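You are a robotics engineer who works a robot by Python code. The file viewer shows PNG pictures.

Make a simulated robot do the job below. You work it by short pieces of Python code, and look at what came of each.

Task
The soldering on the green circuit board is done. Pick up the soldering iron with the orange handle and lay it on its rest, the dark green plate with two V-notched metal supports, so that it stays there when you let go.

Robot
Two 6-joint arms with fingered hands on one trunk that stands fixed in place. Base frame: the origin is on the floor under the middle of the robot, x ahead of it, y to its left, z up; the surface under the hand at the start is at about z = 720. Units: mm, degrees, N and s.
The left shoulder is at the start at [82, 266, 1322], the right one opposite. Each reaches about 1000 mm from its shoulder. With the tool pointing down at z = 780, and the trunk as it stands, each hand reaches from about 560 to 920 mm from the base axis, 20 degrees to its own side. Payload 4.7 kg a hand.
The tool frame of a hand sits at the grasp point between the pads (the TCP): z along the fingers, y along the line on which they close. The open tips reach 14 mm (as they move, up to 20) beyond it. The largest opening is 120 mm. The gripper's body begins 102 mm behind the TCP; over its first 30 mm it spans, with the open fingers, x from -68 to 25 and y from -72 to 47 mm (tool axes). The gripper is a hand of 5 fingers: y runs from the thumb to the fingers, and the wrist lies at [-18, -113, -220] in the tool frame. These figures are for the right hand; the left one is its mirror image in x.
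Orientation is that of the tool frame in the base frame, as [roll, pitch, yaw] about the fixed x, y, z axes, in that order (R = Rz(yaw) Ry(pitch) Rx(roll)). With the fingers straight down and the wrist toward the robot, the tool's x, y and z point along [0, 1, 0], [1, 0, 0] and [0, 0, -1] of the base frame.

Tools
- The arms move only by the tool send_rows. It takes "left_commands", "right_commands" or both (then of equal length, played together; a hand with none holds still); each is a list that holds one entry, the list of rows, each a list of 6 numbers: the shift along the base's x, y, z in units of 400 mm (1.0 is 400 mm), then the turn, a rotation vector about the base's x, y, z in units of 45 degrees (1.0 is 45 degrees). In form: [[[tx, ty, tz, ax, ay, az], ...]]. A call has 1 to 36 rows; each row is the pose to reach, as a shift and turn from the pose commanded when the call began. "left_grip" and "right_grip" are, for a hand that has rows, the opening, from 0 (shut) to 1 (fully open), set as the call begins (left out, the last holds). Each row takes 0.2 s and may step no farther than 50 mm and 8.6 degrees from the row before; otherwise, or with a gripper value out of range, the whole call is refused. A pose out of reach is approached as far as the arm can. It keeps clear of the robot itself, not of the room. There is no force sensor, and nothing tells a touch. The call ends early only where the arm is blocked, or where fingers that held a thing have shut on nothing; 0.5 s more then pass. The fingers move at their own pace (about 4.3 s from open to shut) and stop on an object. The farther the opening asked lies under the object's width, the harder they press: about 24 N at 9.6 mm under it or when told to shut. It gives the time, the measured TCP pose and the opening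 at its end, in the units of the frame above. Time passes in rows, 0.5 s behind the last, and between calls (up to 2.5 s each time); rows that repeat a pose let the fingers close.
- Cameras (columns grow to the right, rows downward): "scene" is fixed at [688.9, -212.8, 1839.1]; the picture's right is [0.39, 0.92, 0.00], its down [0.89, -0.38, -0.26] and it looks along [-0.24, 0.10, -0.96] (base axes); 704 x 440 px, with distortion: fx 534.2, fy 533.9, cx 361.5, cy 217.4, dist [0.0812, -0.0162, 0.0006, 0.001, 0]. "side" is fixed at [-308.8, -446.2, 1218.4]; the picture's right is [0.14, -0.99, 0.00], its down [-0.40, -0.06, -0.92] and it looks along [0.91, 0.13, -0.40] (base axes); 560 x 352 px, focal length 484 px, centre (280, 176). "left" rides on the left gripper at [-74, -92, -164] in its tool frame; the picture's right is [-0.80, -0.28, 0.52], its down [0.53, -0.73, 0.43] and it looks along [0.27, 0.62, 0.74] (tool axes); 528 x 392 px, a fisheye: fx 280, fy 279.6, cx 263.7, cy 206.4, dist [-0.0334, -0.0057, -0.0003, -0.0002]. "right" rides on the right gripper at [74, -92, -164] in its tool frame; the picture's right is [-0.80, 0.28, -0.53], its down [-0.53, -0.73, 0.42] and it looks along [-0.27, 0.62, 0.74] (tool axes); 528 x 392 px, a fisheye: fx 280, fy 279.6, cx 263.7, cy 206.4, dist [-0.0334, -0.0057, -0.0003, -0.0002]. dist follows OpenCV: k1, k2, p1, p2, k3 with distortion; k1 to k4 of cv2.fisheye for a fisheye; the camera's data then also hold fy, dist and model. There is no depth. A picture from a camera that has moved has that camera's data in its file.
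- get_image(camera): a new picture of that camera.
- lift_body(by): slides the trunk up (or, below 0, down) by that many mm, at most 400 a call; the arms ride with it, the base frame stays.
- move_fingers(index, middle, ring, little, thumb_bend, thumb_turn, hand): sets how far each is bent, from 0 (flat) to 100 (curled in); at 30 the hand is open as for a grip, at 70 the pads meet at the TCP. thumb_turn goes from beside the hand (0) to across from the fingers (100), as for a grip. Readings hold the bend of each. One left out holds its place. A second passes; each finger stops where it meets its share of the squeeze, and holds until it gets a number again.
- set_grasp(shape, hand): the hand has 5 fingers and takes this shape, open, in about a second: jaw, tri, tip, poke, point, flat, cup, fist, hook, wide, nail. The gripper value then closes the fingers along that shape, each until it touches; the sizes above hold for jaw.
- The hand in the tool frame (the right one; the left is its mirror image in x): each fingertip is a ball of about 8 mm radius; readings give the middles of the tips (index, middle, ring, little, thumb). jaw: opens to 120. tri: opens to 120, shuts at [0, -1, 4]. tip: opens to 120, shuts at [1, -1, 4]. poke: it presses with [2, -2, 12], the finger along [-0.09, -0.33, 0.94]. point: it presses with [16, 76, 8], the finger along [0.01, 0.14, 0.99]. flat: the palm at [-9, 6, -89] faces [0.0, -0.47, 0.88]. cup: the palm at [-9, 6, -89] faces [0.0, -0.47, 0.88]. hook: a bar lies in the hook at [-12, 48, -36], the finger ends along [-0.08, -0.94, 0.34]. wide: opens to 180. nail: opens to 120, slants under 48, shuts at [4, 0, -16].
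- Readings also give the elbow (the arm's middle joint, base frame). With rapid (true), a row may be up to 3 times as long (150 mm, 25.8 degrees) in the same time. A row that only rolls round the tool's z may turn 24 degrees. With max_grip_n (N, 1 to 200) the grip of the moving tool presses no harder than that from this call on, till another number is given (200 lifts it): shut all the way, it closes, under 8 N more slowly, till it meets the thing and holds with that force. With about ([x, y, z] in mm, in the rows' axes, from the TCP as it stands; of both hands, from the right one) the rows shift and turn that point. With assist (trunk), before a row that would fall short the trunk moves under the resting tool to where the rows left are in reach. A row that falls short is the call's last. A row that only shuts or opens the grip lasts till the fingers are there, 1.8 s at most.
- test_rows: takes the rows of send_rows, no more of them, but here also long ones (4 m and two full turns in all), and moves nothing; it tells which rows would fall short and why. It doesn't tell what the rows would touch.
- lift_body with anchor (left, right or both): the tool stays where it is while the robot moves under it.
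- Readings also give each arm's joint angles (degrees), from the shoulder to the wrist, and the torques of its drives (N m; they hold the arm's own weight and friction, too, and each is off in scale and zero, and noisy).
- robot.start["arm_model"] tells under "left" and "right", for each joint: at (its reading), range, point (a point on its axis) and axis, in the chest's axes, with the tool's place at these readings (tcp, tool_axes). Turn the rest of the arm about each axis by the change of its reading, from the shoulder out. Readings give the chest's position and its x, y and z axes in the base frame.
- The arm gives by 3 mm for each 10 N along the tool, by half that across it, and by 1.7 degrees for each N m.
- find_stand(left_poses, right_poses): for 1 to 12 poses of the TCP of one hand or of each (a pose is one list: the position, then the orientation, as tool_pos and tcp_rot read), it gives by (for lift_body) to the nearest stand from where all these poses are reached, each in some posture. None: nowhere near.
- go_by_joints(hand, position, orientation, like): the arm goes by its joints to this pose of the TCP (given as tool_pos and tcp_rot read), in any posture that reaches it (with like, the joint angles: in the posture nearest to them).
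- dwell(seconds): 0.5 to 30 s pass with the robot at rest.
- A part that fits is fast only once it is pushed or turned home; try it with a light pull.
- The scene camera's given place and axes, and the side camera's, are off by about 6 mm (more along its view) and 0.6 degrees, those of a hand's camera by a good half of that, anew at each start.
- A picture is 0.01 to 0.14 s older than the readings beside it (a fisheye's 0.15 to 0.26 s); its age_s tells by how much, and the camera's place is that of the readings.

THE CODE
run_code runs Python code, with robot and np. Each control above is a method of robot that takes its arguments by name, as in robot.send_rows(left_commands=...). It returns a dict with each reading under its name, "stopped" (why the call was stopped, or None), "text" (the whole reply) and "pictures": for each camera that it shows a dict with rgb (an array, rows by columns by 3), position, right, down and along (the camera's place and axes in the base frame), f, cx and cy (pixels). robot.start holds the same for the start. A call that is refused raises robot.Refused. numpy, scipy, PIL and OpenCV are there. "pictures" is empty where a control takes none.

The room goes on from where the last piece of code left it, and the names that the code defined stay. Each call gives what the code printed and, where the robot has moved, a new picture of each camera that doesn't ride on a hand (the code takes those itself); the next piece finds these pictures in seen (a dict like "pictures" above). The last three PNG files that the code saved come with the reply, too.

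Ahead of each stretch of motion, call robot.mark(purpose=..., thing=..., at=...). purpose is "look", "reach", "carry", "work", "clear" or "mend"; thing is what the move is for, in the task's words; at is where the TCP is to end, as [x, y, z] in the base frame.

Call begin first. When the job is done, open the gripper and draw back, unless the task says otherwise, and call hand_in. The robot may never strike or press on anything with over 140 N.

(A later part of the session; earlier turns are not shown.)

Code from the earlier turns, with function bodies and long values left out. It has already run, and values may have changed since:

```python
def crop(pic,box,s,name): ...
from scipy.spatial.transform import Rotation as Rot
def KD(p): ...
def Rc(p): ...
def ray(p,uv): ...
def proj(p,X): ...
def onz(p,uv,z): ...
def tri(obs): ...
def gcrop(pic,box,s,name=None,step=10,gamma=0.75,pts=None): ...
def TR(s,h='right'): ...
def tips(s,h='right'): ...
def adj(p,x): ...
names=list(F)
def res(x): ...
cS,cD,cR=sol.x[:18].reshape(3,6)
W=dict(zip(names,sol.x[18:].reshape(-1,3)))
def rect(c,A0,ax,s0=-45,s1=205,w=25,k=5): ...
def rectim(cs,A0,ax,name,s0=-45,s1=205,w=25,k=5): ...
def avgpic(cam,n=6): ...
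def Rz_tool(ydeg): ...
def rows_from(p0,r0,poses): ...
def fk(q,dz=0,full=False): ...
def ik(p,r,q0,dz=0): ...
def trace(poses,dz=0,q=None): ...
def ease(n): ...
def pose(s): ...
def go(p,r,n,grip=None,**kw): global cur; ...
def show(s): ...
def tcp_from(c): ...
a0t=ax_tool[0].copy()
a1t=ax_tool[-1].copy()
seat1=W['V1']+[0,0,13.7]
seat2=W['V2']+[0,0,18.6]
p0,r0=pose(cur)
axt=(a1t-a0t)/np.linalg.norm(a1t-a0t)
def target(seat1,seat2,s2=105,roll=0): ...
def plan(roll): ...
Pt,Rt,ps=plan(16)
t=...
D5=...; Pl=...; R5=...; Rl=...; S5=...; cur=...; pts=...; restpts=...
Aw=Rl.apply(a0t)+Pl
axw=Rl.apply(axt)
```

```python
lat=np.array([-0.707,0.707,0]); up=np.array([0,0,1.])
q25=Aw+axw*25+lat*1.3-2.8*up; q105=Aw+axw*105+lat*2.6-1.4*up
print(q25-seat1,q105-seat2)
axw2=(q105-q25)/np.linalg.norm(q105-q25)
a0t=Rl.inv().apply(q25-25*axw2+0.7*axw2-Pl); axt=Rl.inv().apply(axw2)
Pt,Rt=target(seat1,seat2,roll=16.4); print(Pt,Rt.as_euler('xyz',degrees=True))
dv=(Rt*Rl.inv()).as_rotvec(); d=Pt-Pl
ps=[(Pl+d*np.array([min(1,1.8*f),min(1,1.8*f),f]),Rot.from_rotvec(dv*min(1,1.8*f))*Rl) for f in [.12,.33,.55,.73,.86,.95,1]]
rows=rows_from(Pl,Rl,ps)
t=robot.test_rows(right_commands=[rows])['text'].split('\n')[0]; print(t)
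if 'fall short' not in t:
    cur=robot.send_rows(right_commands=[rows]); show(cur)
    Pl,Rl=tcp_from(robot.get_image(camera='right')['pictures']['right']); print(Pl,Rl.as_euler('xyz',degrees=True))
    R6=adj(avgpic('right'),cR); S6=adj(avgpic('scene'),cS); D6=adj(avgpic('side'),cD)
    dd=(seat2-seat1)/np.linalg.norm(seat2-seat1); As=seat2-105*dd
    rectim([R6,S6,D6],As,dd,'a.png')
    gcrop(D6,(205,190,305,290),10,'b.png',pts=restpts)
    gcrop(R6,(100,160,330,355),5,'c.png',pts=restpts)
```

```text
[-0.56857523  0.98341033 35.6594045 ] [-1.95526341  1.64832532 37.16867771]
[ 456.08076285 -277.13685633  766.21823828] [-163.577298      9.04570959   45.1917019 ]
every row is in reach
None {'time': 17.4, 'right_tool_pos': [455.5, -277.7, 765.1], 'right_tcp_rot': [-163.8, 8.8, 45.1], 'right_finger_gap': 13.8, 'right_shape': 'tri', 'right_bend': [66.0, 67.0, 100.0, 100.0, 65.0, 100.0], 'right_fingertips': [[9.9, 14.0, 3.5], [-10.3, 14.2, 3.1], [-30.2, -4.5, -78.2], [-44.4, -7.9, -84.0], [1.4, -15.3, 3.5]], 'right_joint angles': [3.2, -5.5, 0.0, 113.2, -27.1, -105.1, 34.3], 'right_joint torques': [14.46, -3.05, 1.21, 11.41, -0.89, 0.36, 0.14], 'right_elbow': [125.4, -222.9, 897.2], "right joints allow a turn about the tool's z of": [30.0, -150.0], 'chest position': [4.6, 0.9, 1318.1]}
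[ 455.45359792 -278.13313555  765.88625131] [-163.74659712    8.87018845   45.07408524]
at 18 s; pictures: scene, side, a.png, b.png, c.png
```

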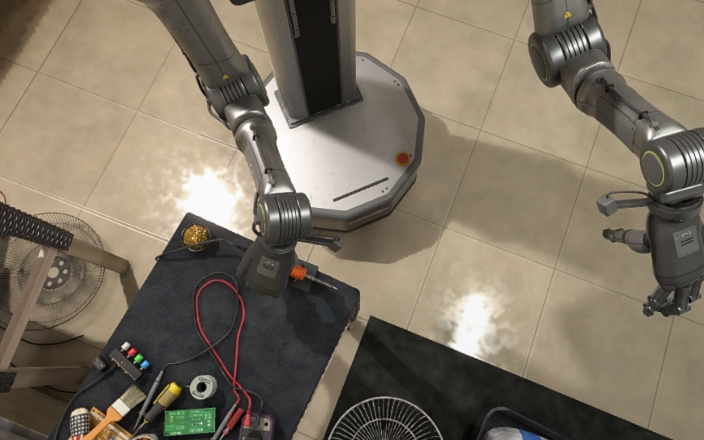

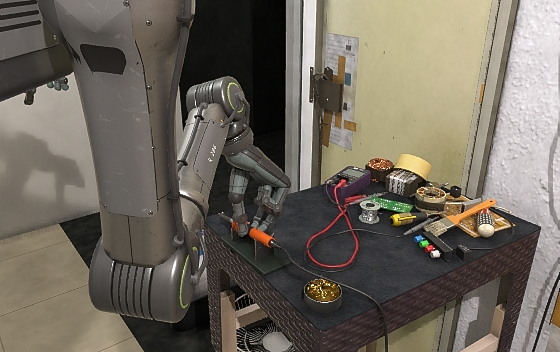

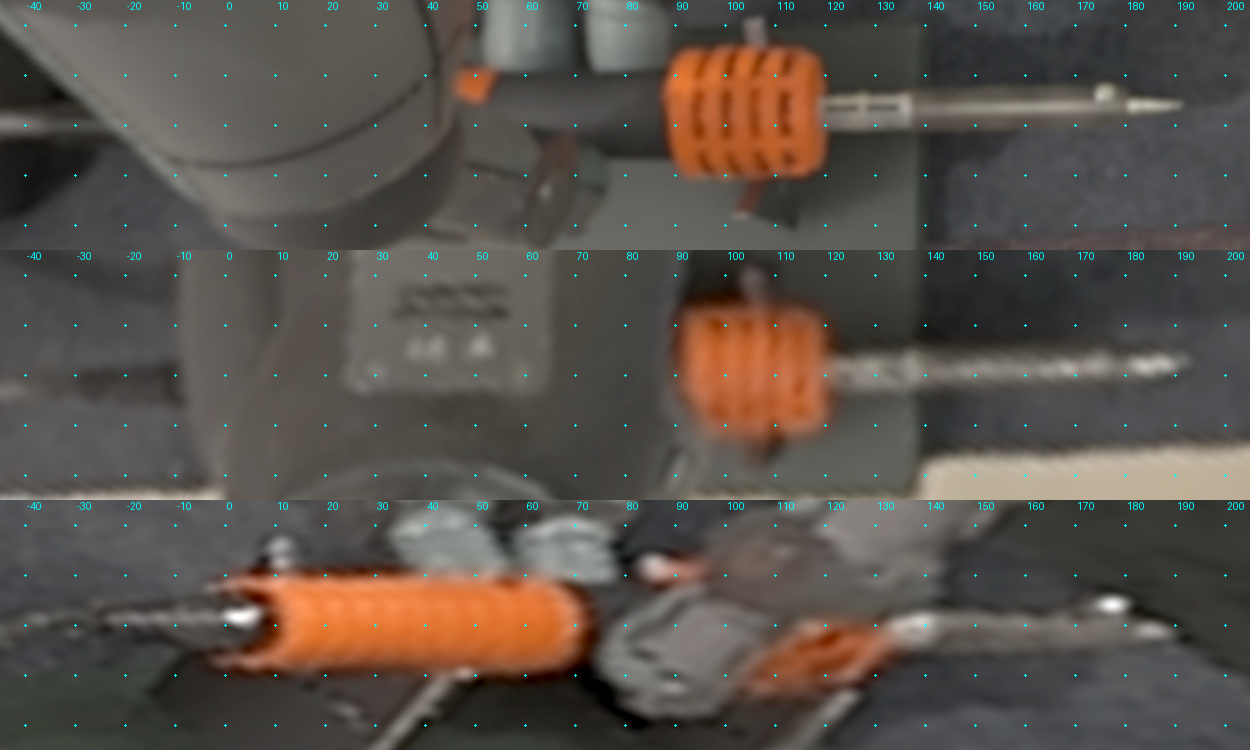

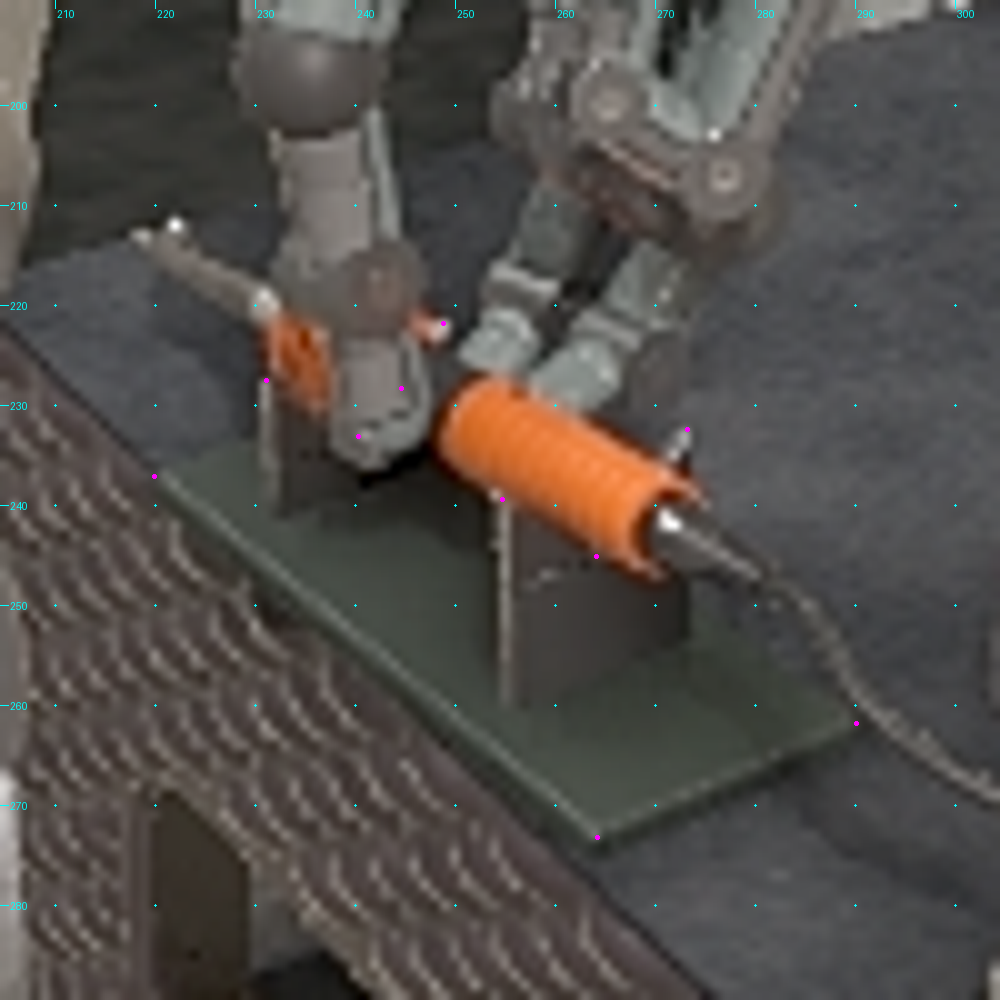

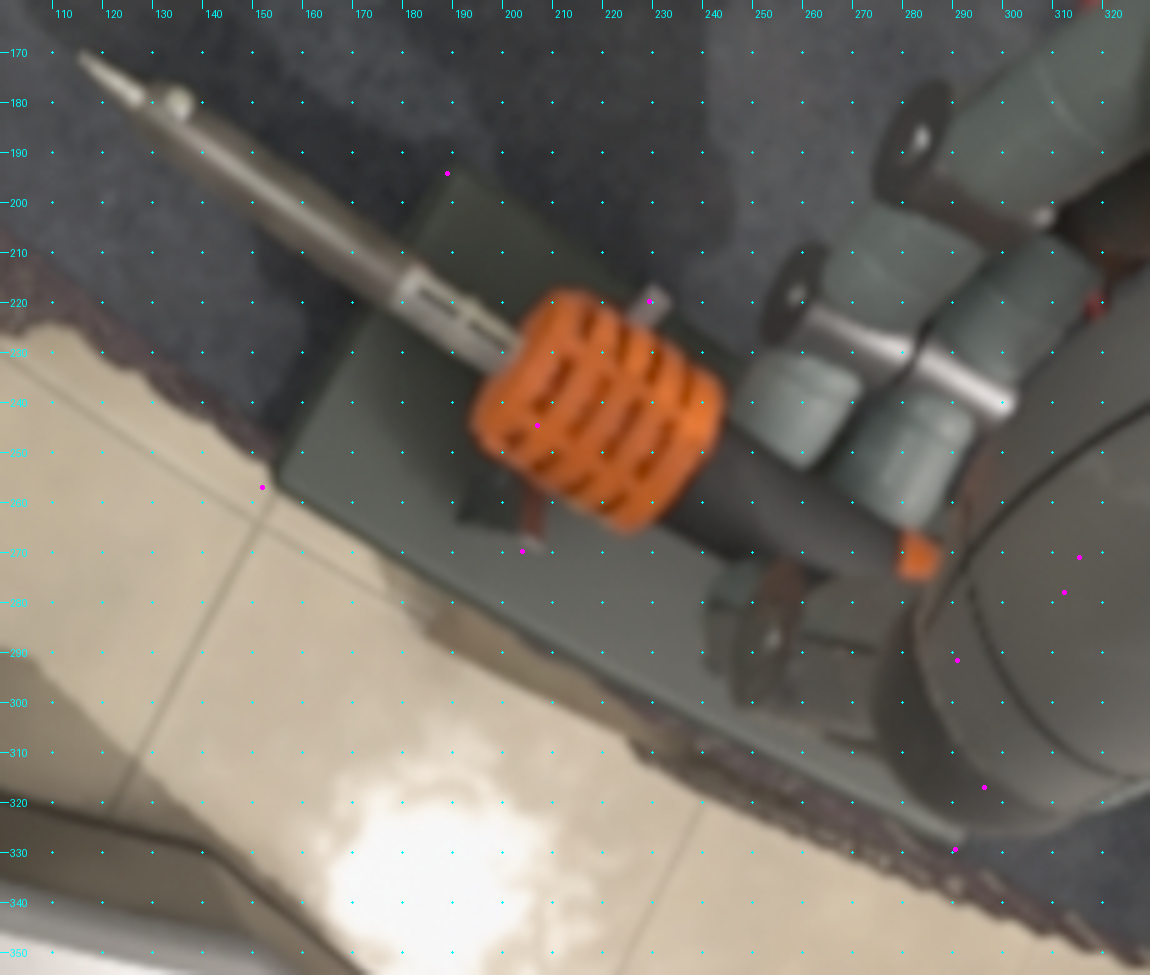

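```python
robot.mark(purpose='clear',thing='soldering iron on its rest',at=[450,-380,890])
cur=robot.send_rows(right_commands=[[[0]*6]],right_grip=0.36); show(cur)
R7=adj(avgpic('right'),cR); S7=adj(avgpic('scene'),cS); D7=adj(avgpic('side'),cD)
rectim([R7,S7,D7],As,dd,'a.png')
gcrop(D7,(205,190,405,340),6,'b.png',step=20,pts=restpts)
gcrop(R7,(100,160,330,355),5,'c.png',pts=restpts)
```

```text
None {'time': 19.5, 'right_tool_pos': [455.6, -277.7, 764.6], 'right_tcp_rot': [-163.8, 8.8, 45.1], 'right_finger_gap': 44.2, 'right_shape': 'tri', 'right_bend': [56.0, 56.0, 95.0, 96.0, 55.0, 100.0], 'right_fingertips': [[10.6, 30.2, 3.8], [-9.2, 30.1, 3.7], [-28.8, -7.1, -66.2], [-43.4, -10.3, -73.7], [-0.3, -30.5, 3.3]], 'right_joint angles': [3.2, -5.5, 0.0, 113.1, -27.1, -105.0, 34.4], 'right_joint torques': [15.17, -2.82, 1.16, 11.94, -0.93, 0.38, 0.08], 'right_elbow': [125.4, -222.9, 897.2], "right joints allow a turn about the tool's z of": [30.0, -150.0], 'chest position': [4.6, 0.9, 1318.1]}
at 20 s; pictures: scene, side, a.png, b.png, c.png
```

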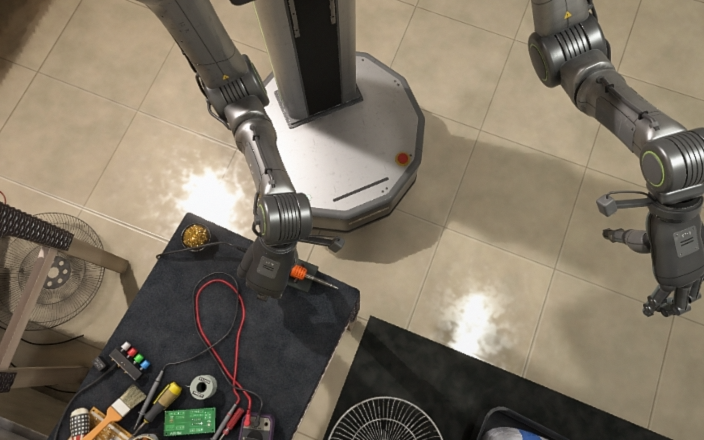

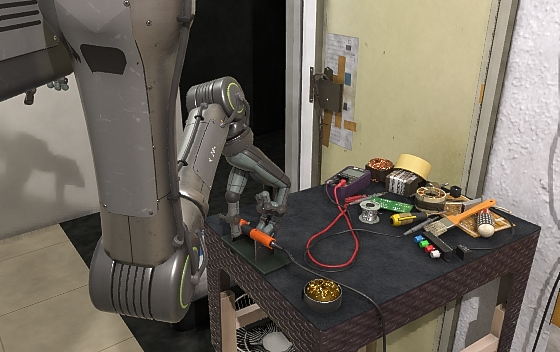

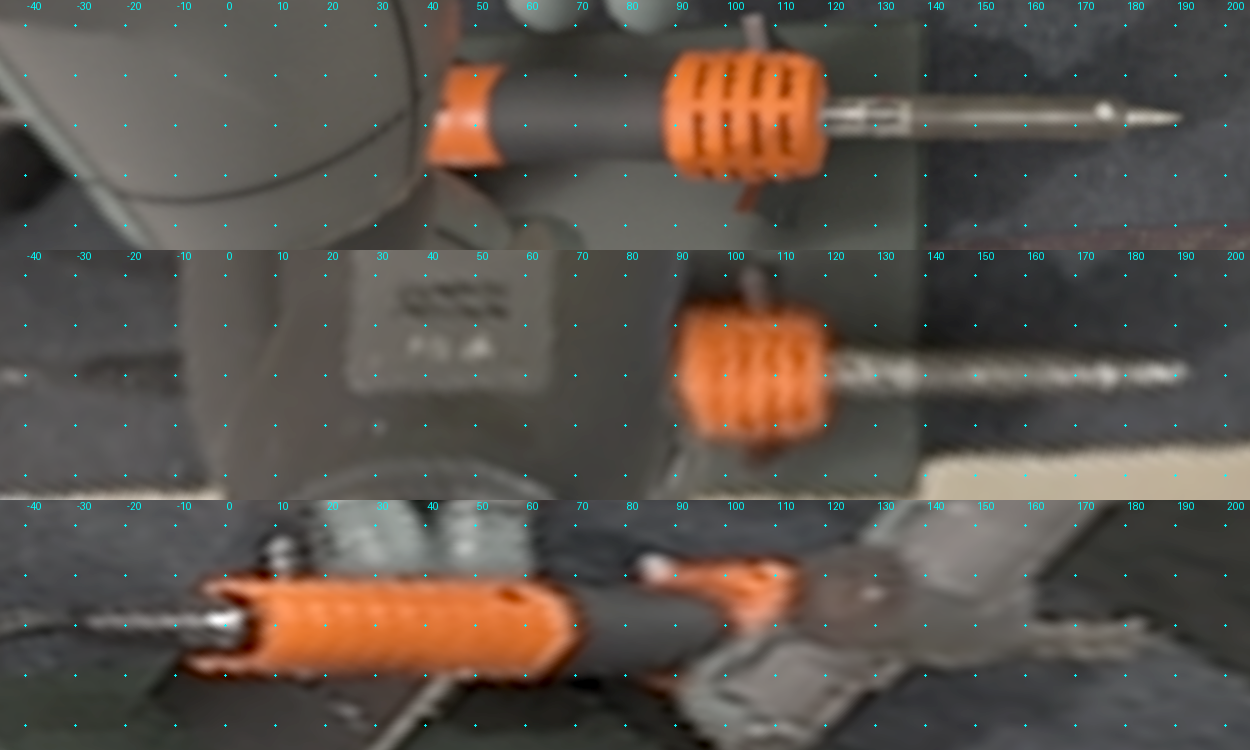

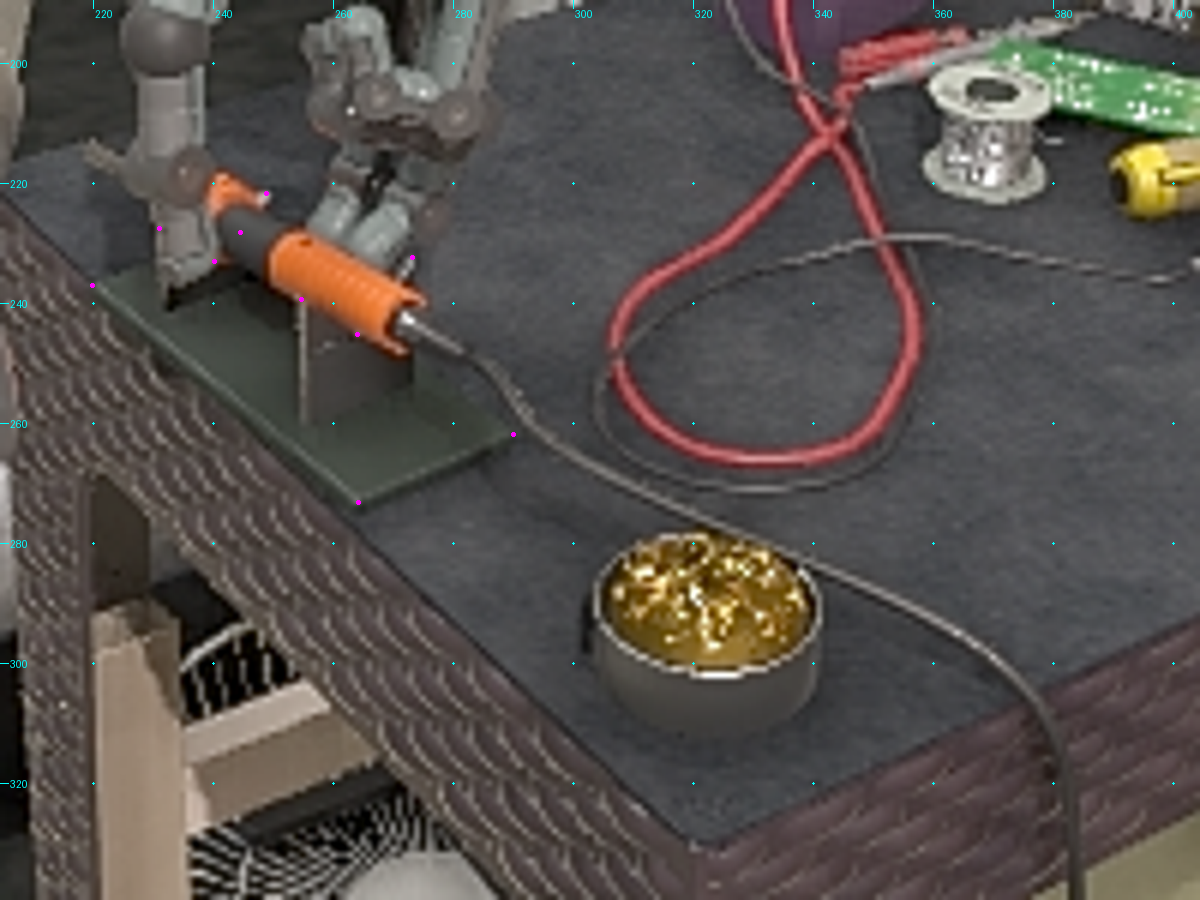

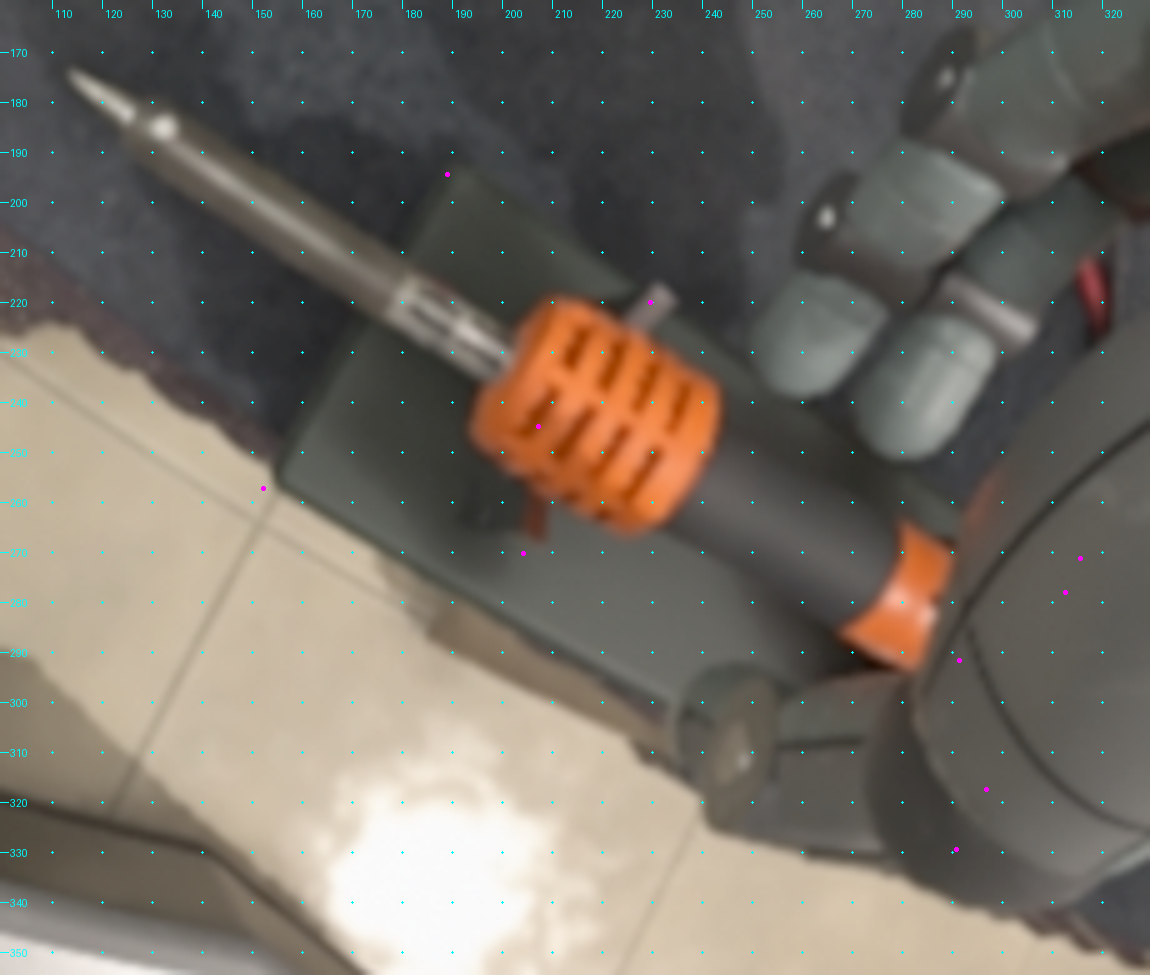

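```python
p0,r0=pose(cur)
E=np.array([450,-430,900.]); Re=Rz_tool(-20)
B=[p0,p0+[3,-3,75],p0+[5,-30,105],E]
dv=(Re*r0.inv()).as_rotvec()
ps=[((1-f)**3*B[0]+3*f*(1-f)**2*B[1]+3*f*f*(1-f)*B[2]+f**3*B[3],Rot.from_rotvec(dv*max(0,(f-.15)/.85))*r0) for f in ease(13)]
for p,r in ps[:6]: print(p.round(),r.as_euler('xyz',degrees=True).round())
rows=rows_from(p0,r0,ps)
t=robot.test_rows(right_commands=[rows])['text'].split('\n')[0]; print(t)
if 'fall short' not in t:
    robot.mark(purpose='clear',thing='soldering iron on its rest',at=E.tolist())
    cur=robot.send_rows(right_commands=[rows],right_grip=1.0); show(cur)
    R8=adj(avgpic('right'),cR); S8=adj(avgpic('scene'),cS); D8=adj(avgpic('side'),cD)
    rectim([R8,S8,D8],As,dd,'a.png')
    gcrop(S8,(130,190,370,340),5,'b.png',step=20,pts=np.vstack([restpts,W['cup']]))
    gcrop(R8,(0,0,528,392),2.4,'c.png',step=40)
```

```text
[ 456. -278.  768.] [-164.    9.   45.]
[ 456. -279.  778.] [-164.    9.   45.]
[ 457. -280.  793.] [-164.    9.   45.]
[ 457. -284.  809.] [-165.    8.   47.]
[ 458. -291.  826.] [-167.    6.   50.]
[ 458. -302.  842.] [-169.    5.   53.]
every row is in reach
None {'time': 22.7, 'right_tool_pos': [450.6, -431.4, 900.4], 'right_tcp_rot': [-179.9, 0.3, 69.8], 'right_finger_gap': 119.1, 'right_shape': 'tri', 'right_bend': [31.0, 30.0, 95.0, 96.0, 31.0, 98.0], 'right_fingertips': [[10.3, 66.1, 5.1], [-10.6, 68.1, 4.4], [-28.8, -7.1, -66.2], [-43.4, -10.3, -73.7], [-0.1, -69.3, 2.3]], 'right_joint angles': [-4.9, 37.4, 0.0, 135.2, 17.5, -93.3, 40.5], 'right_joint torques': [11.24, 12.02, 1.1, 10.08, -1.07, 0.91, 0.1], 'right_elbow': [67.4, -528.2, 977.0], "right joints allow a turn about the tool's z of": [30.0, -130.0], 'chest position': [3.9, -2.7, 1318.5]}
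at 23 s; pictures: scene, side, a.png, b.png, c.png
```

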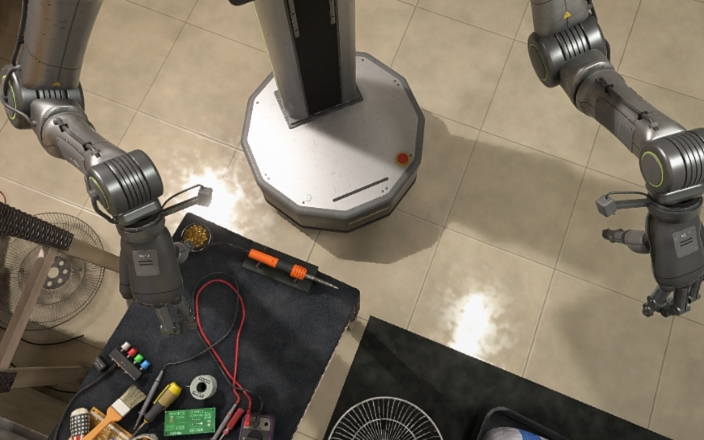

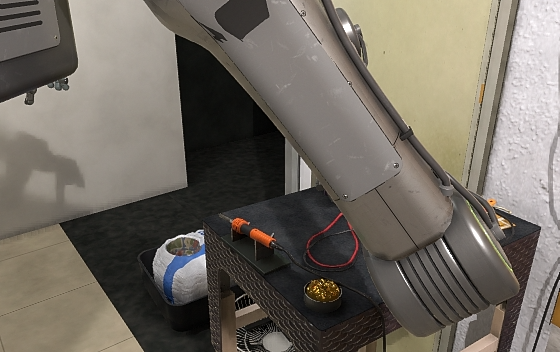

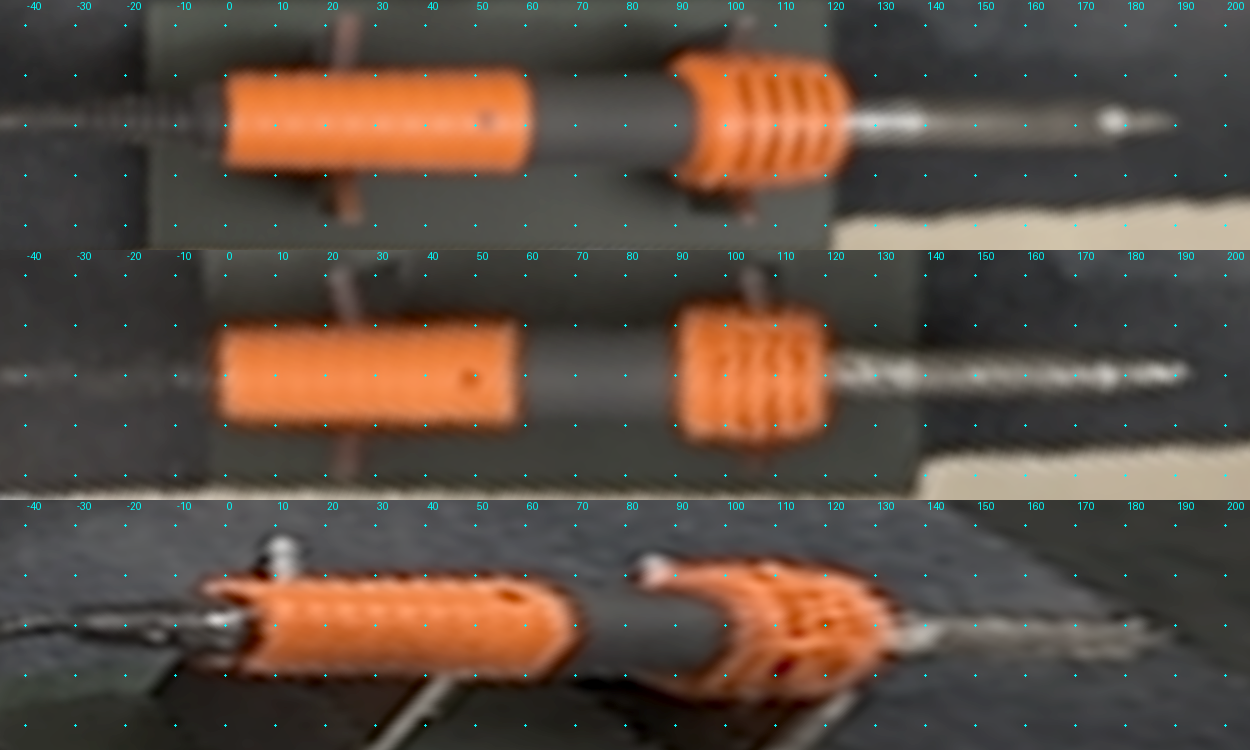

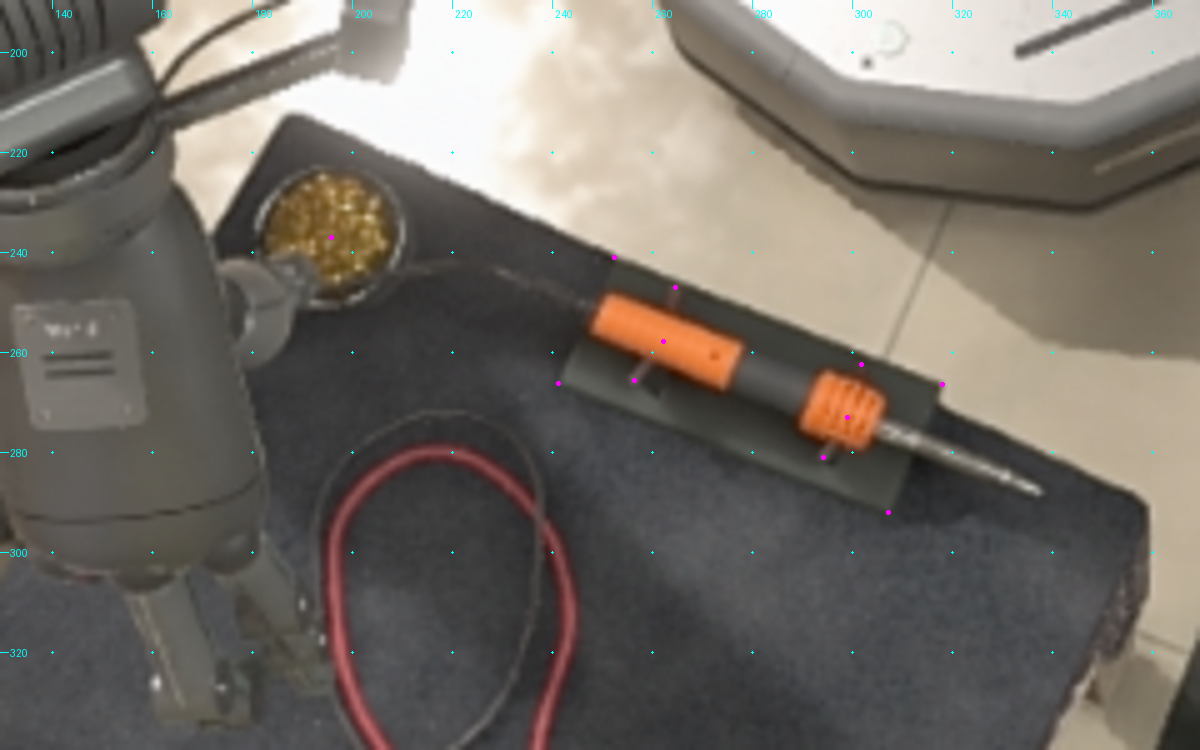

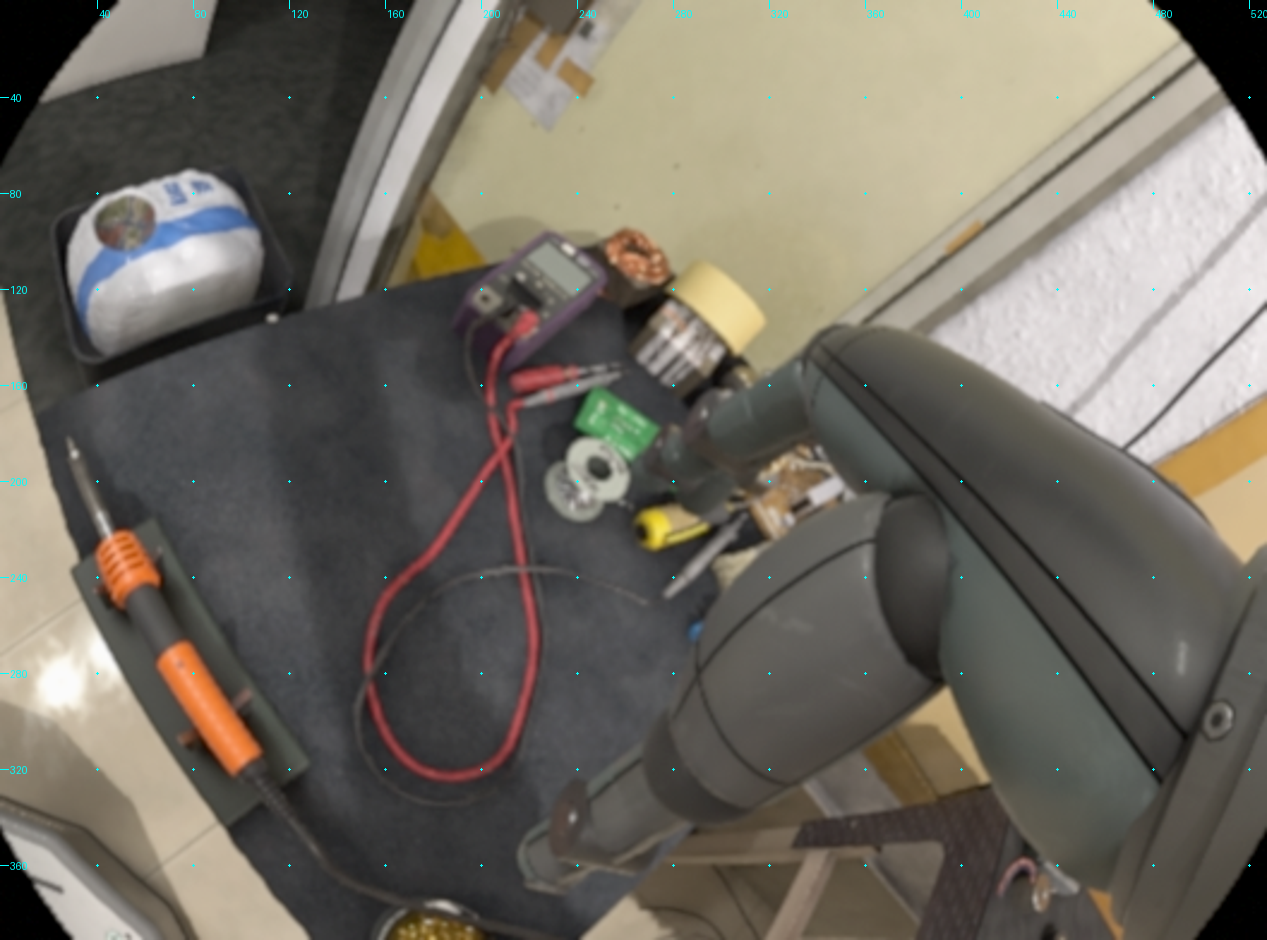

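Request:
hand_in()

```text
Handed in.
```

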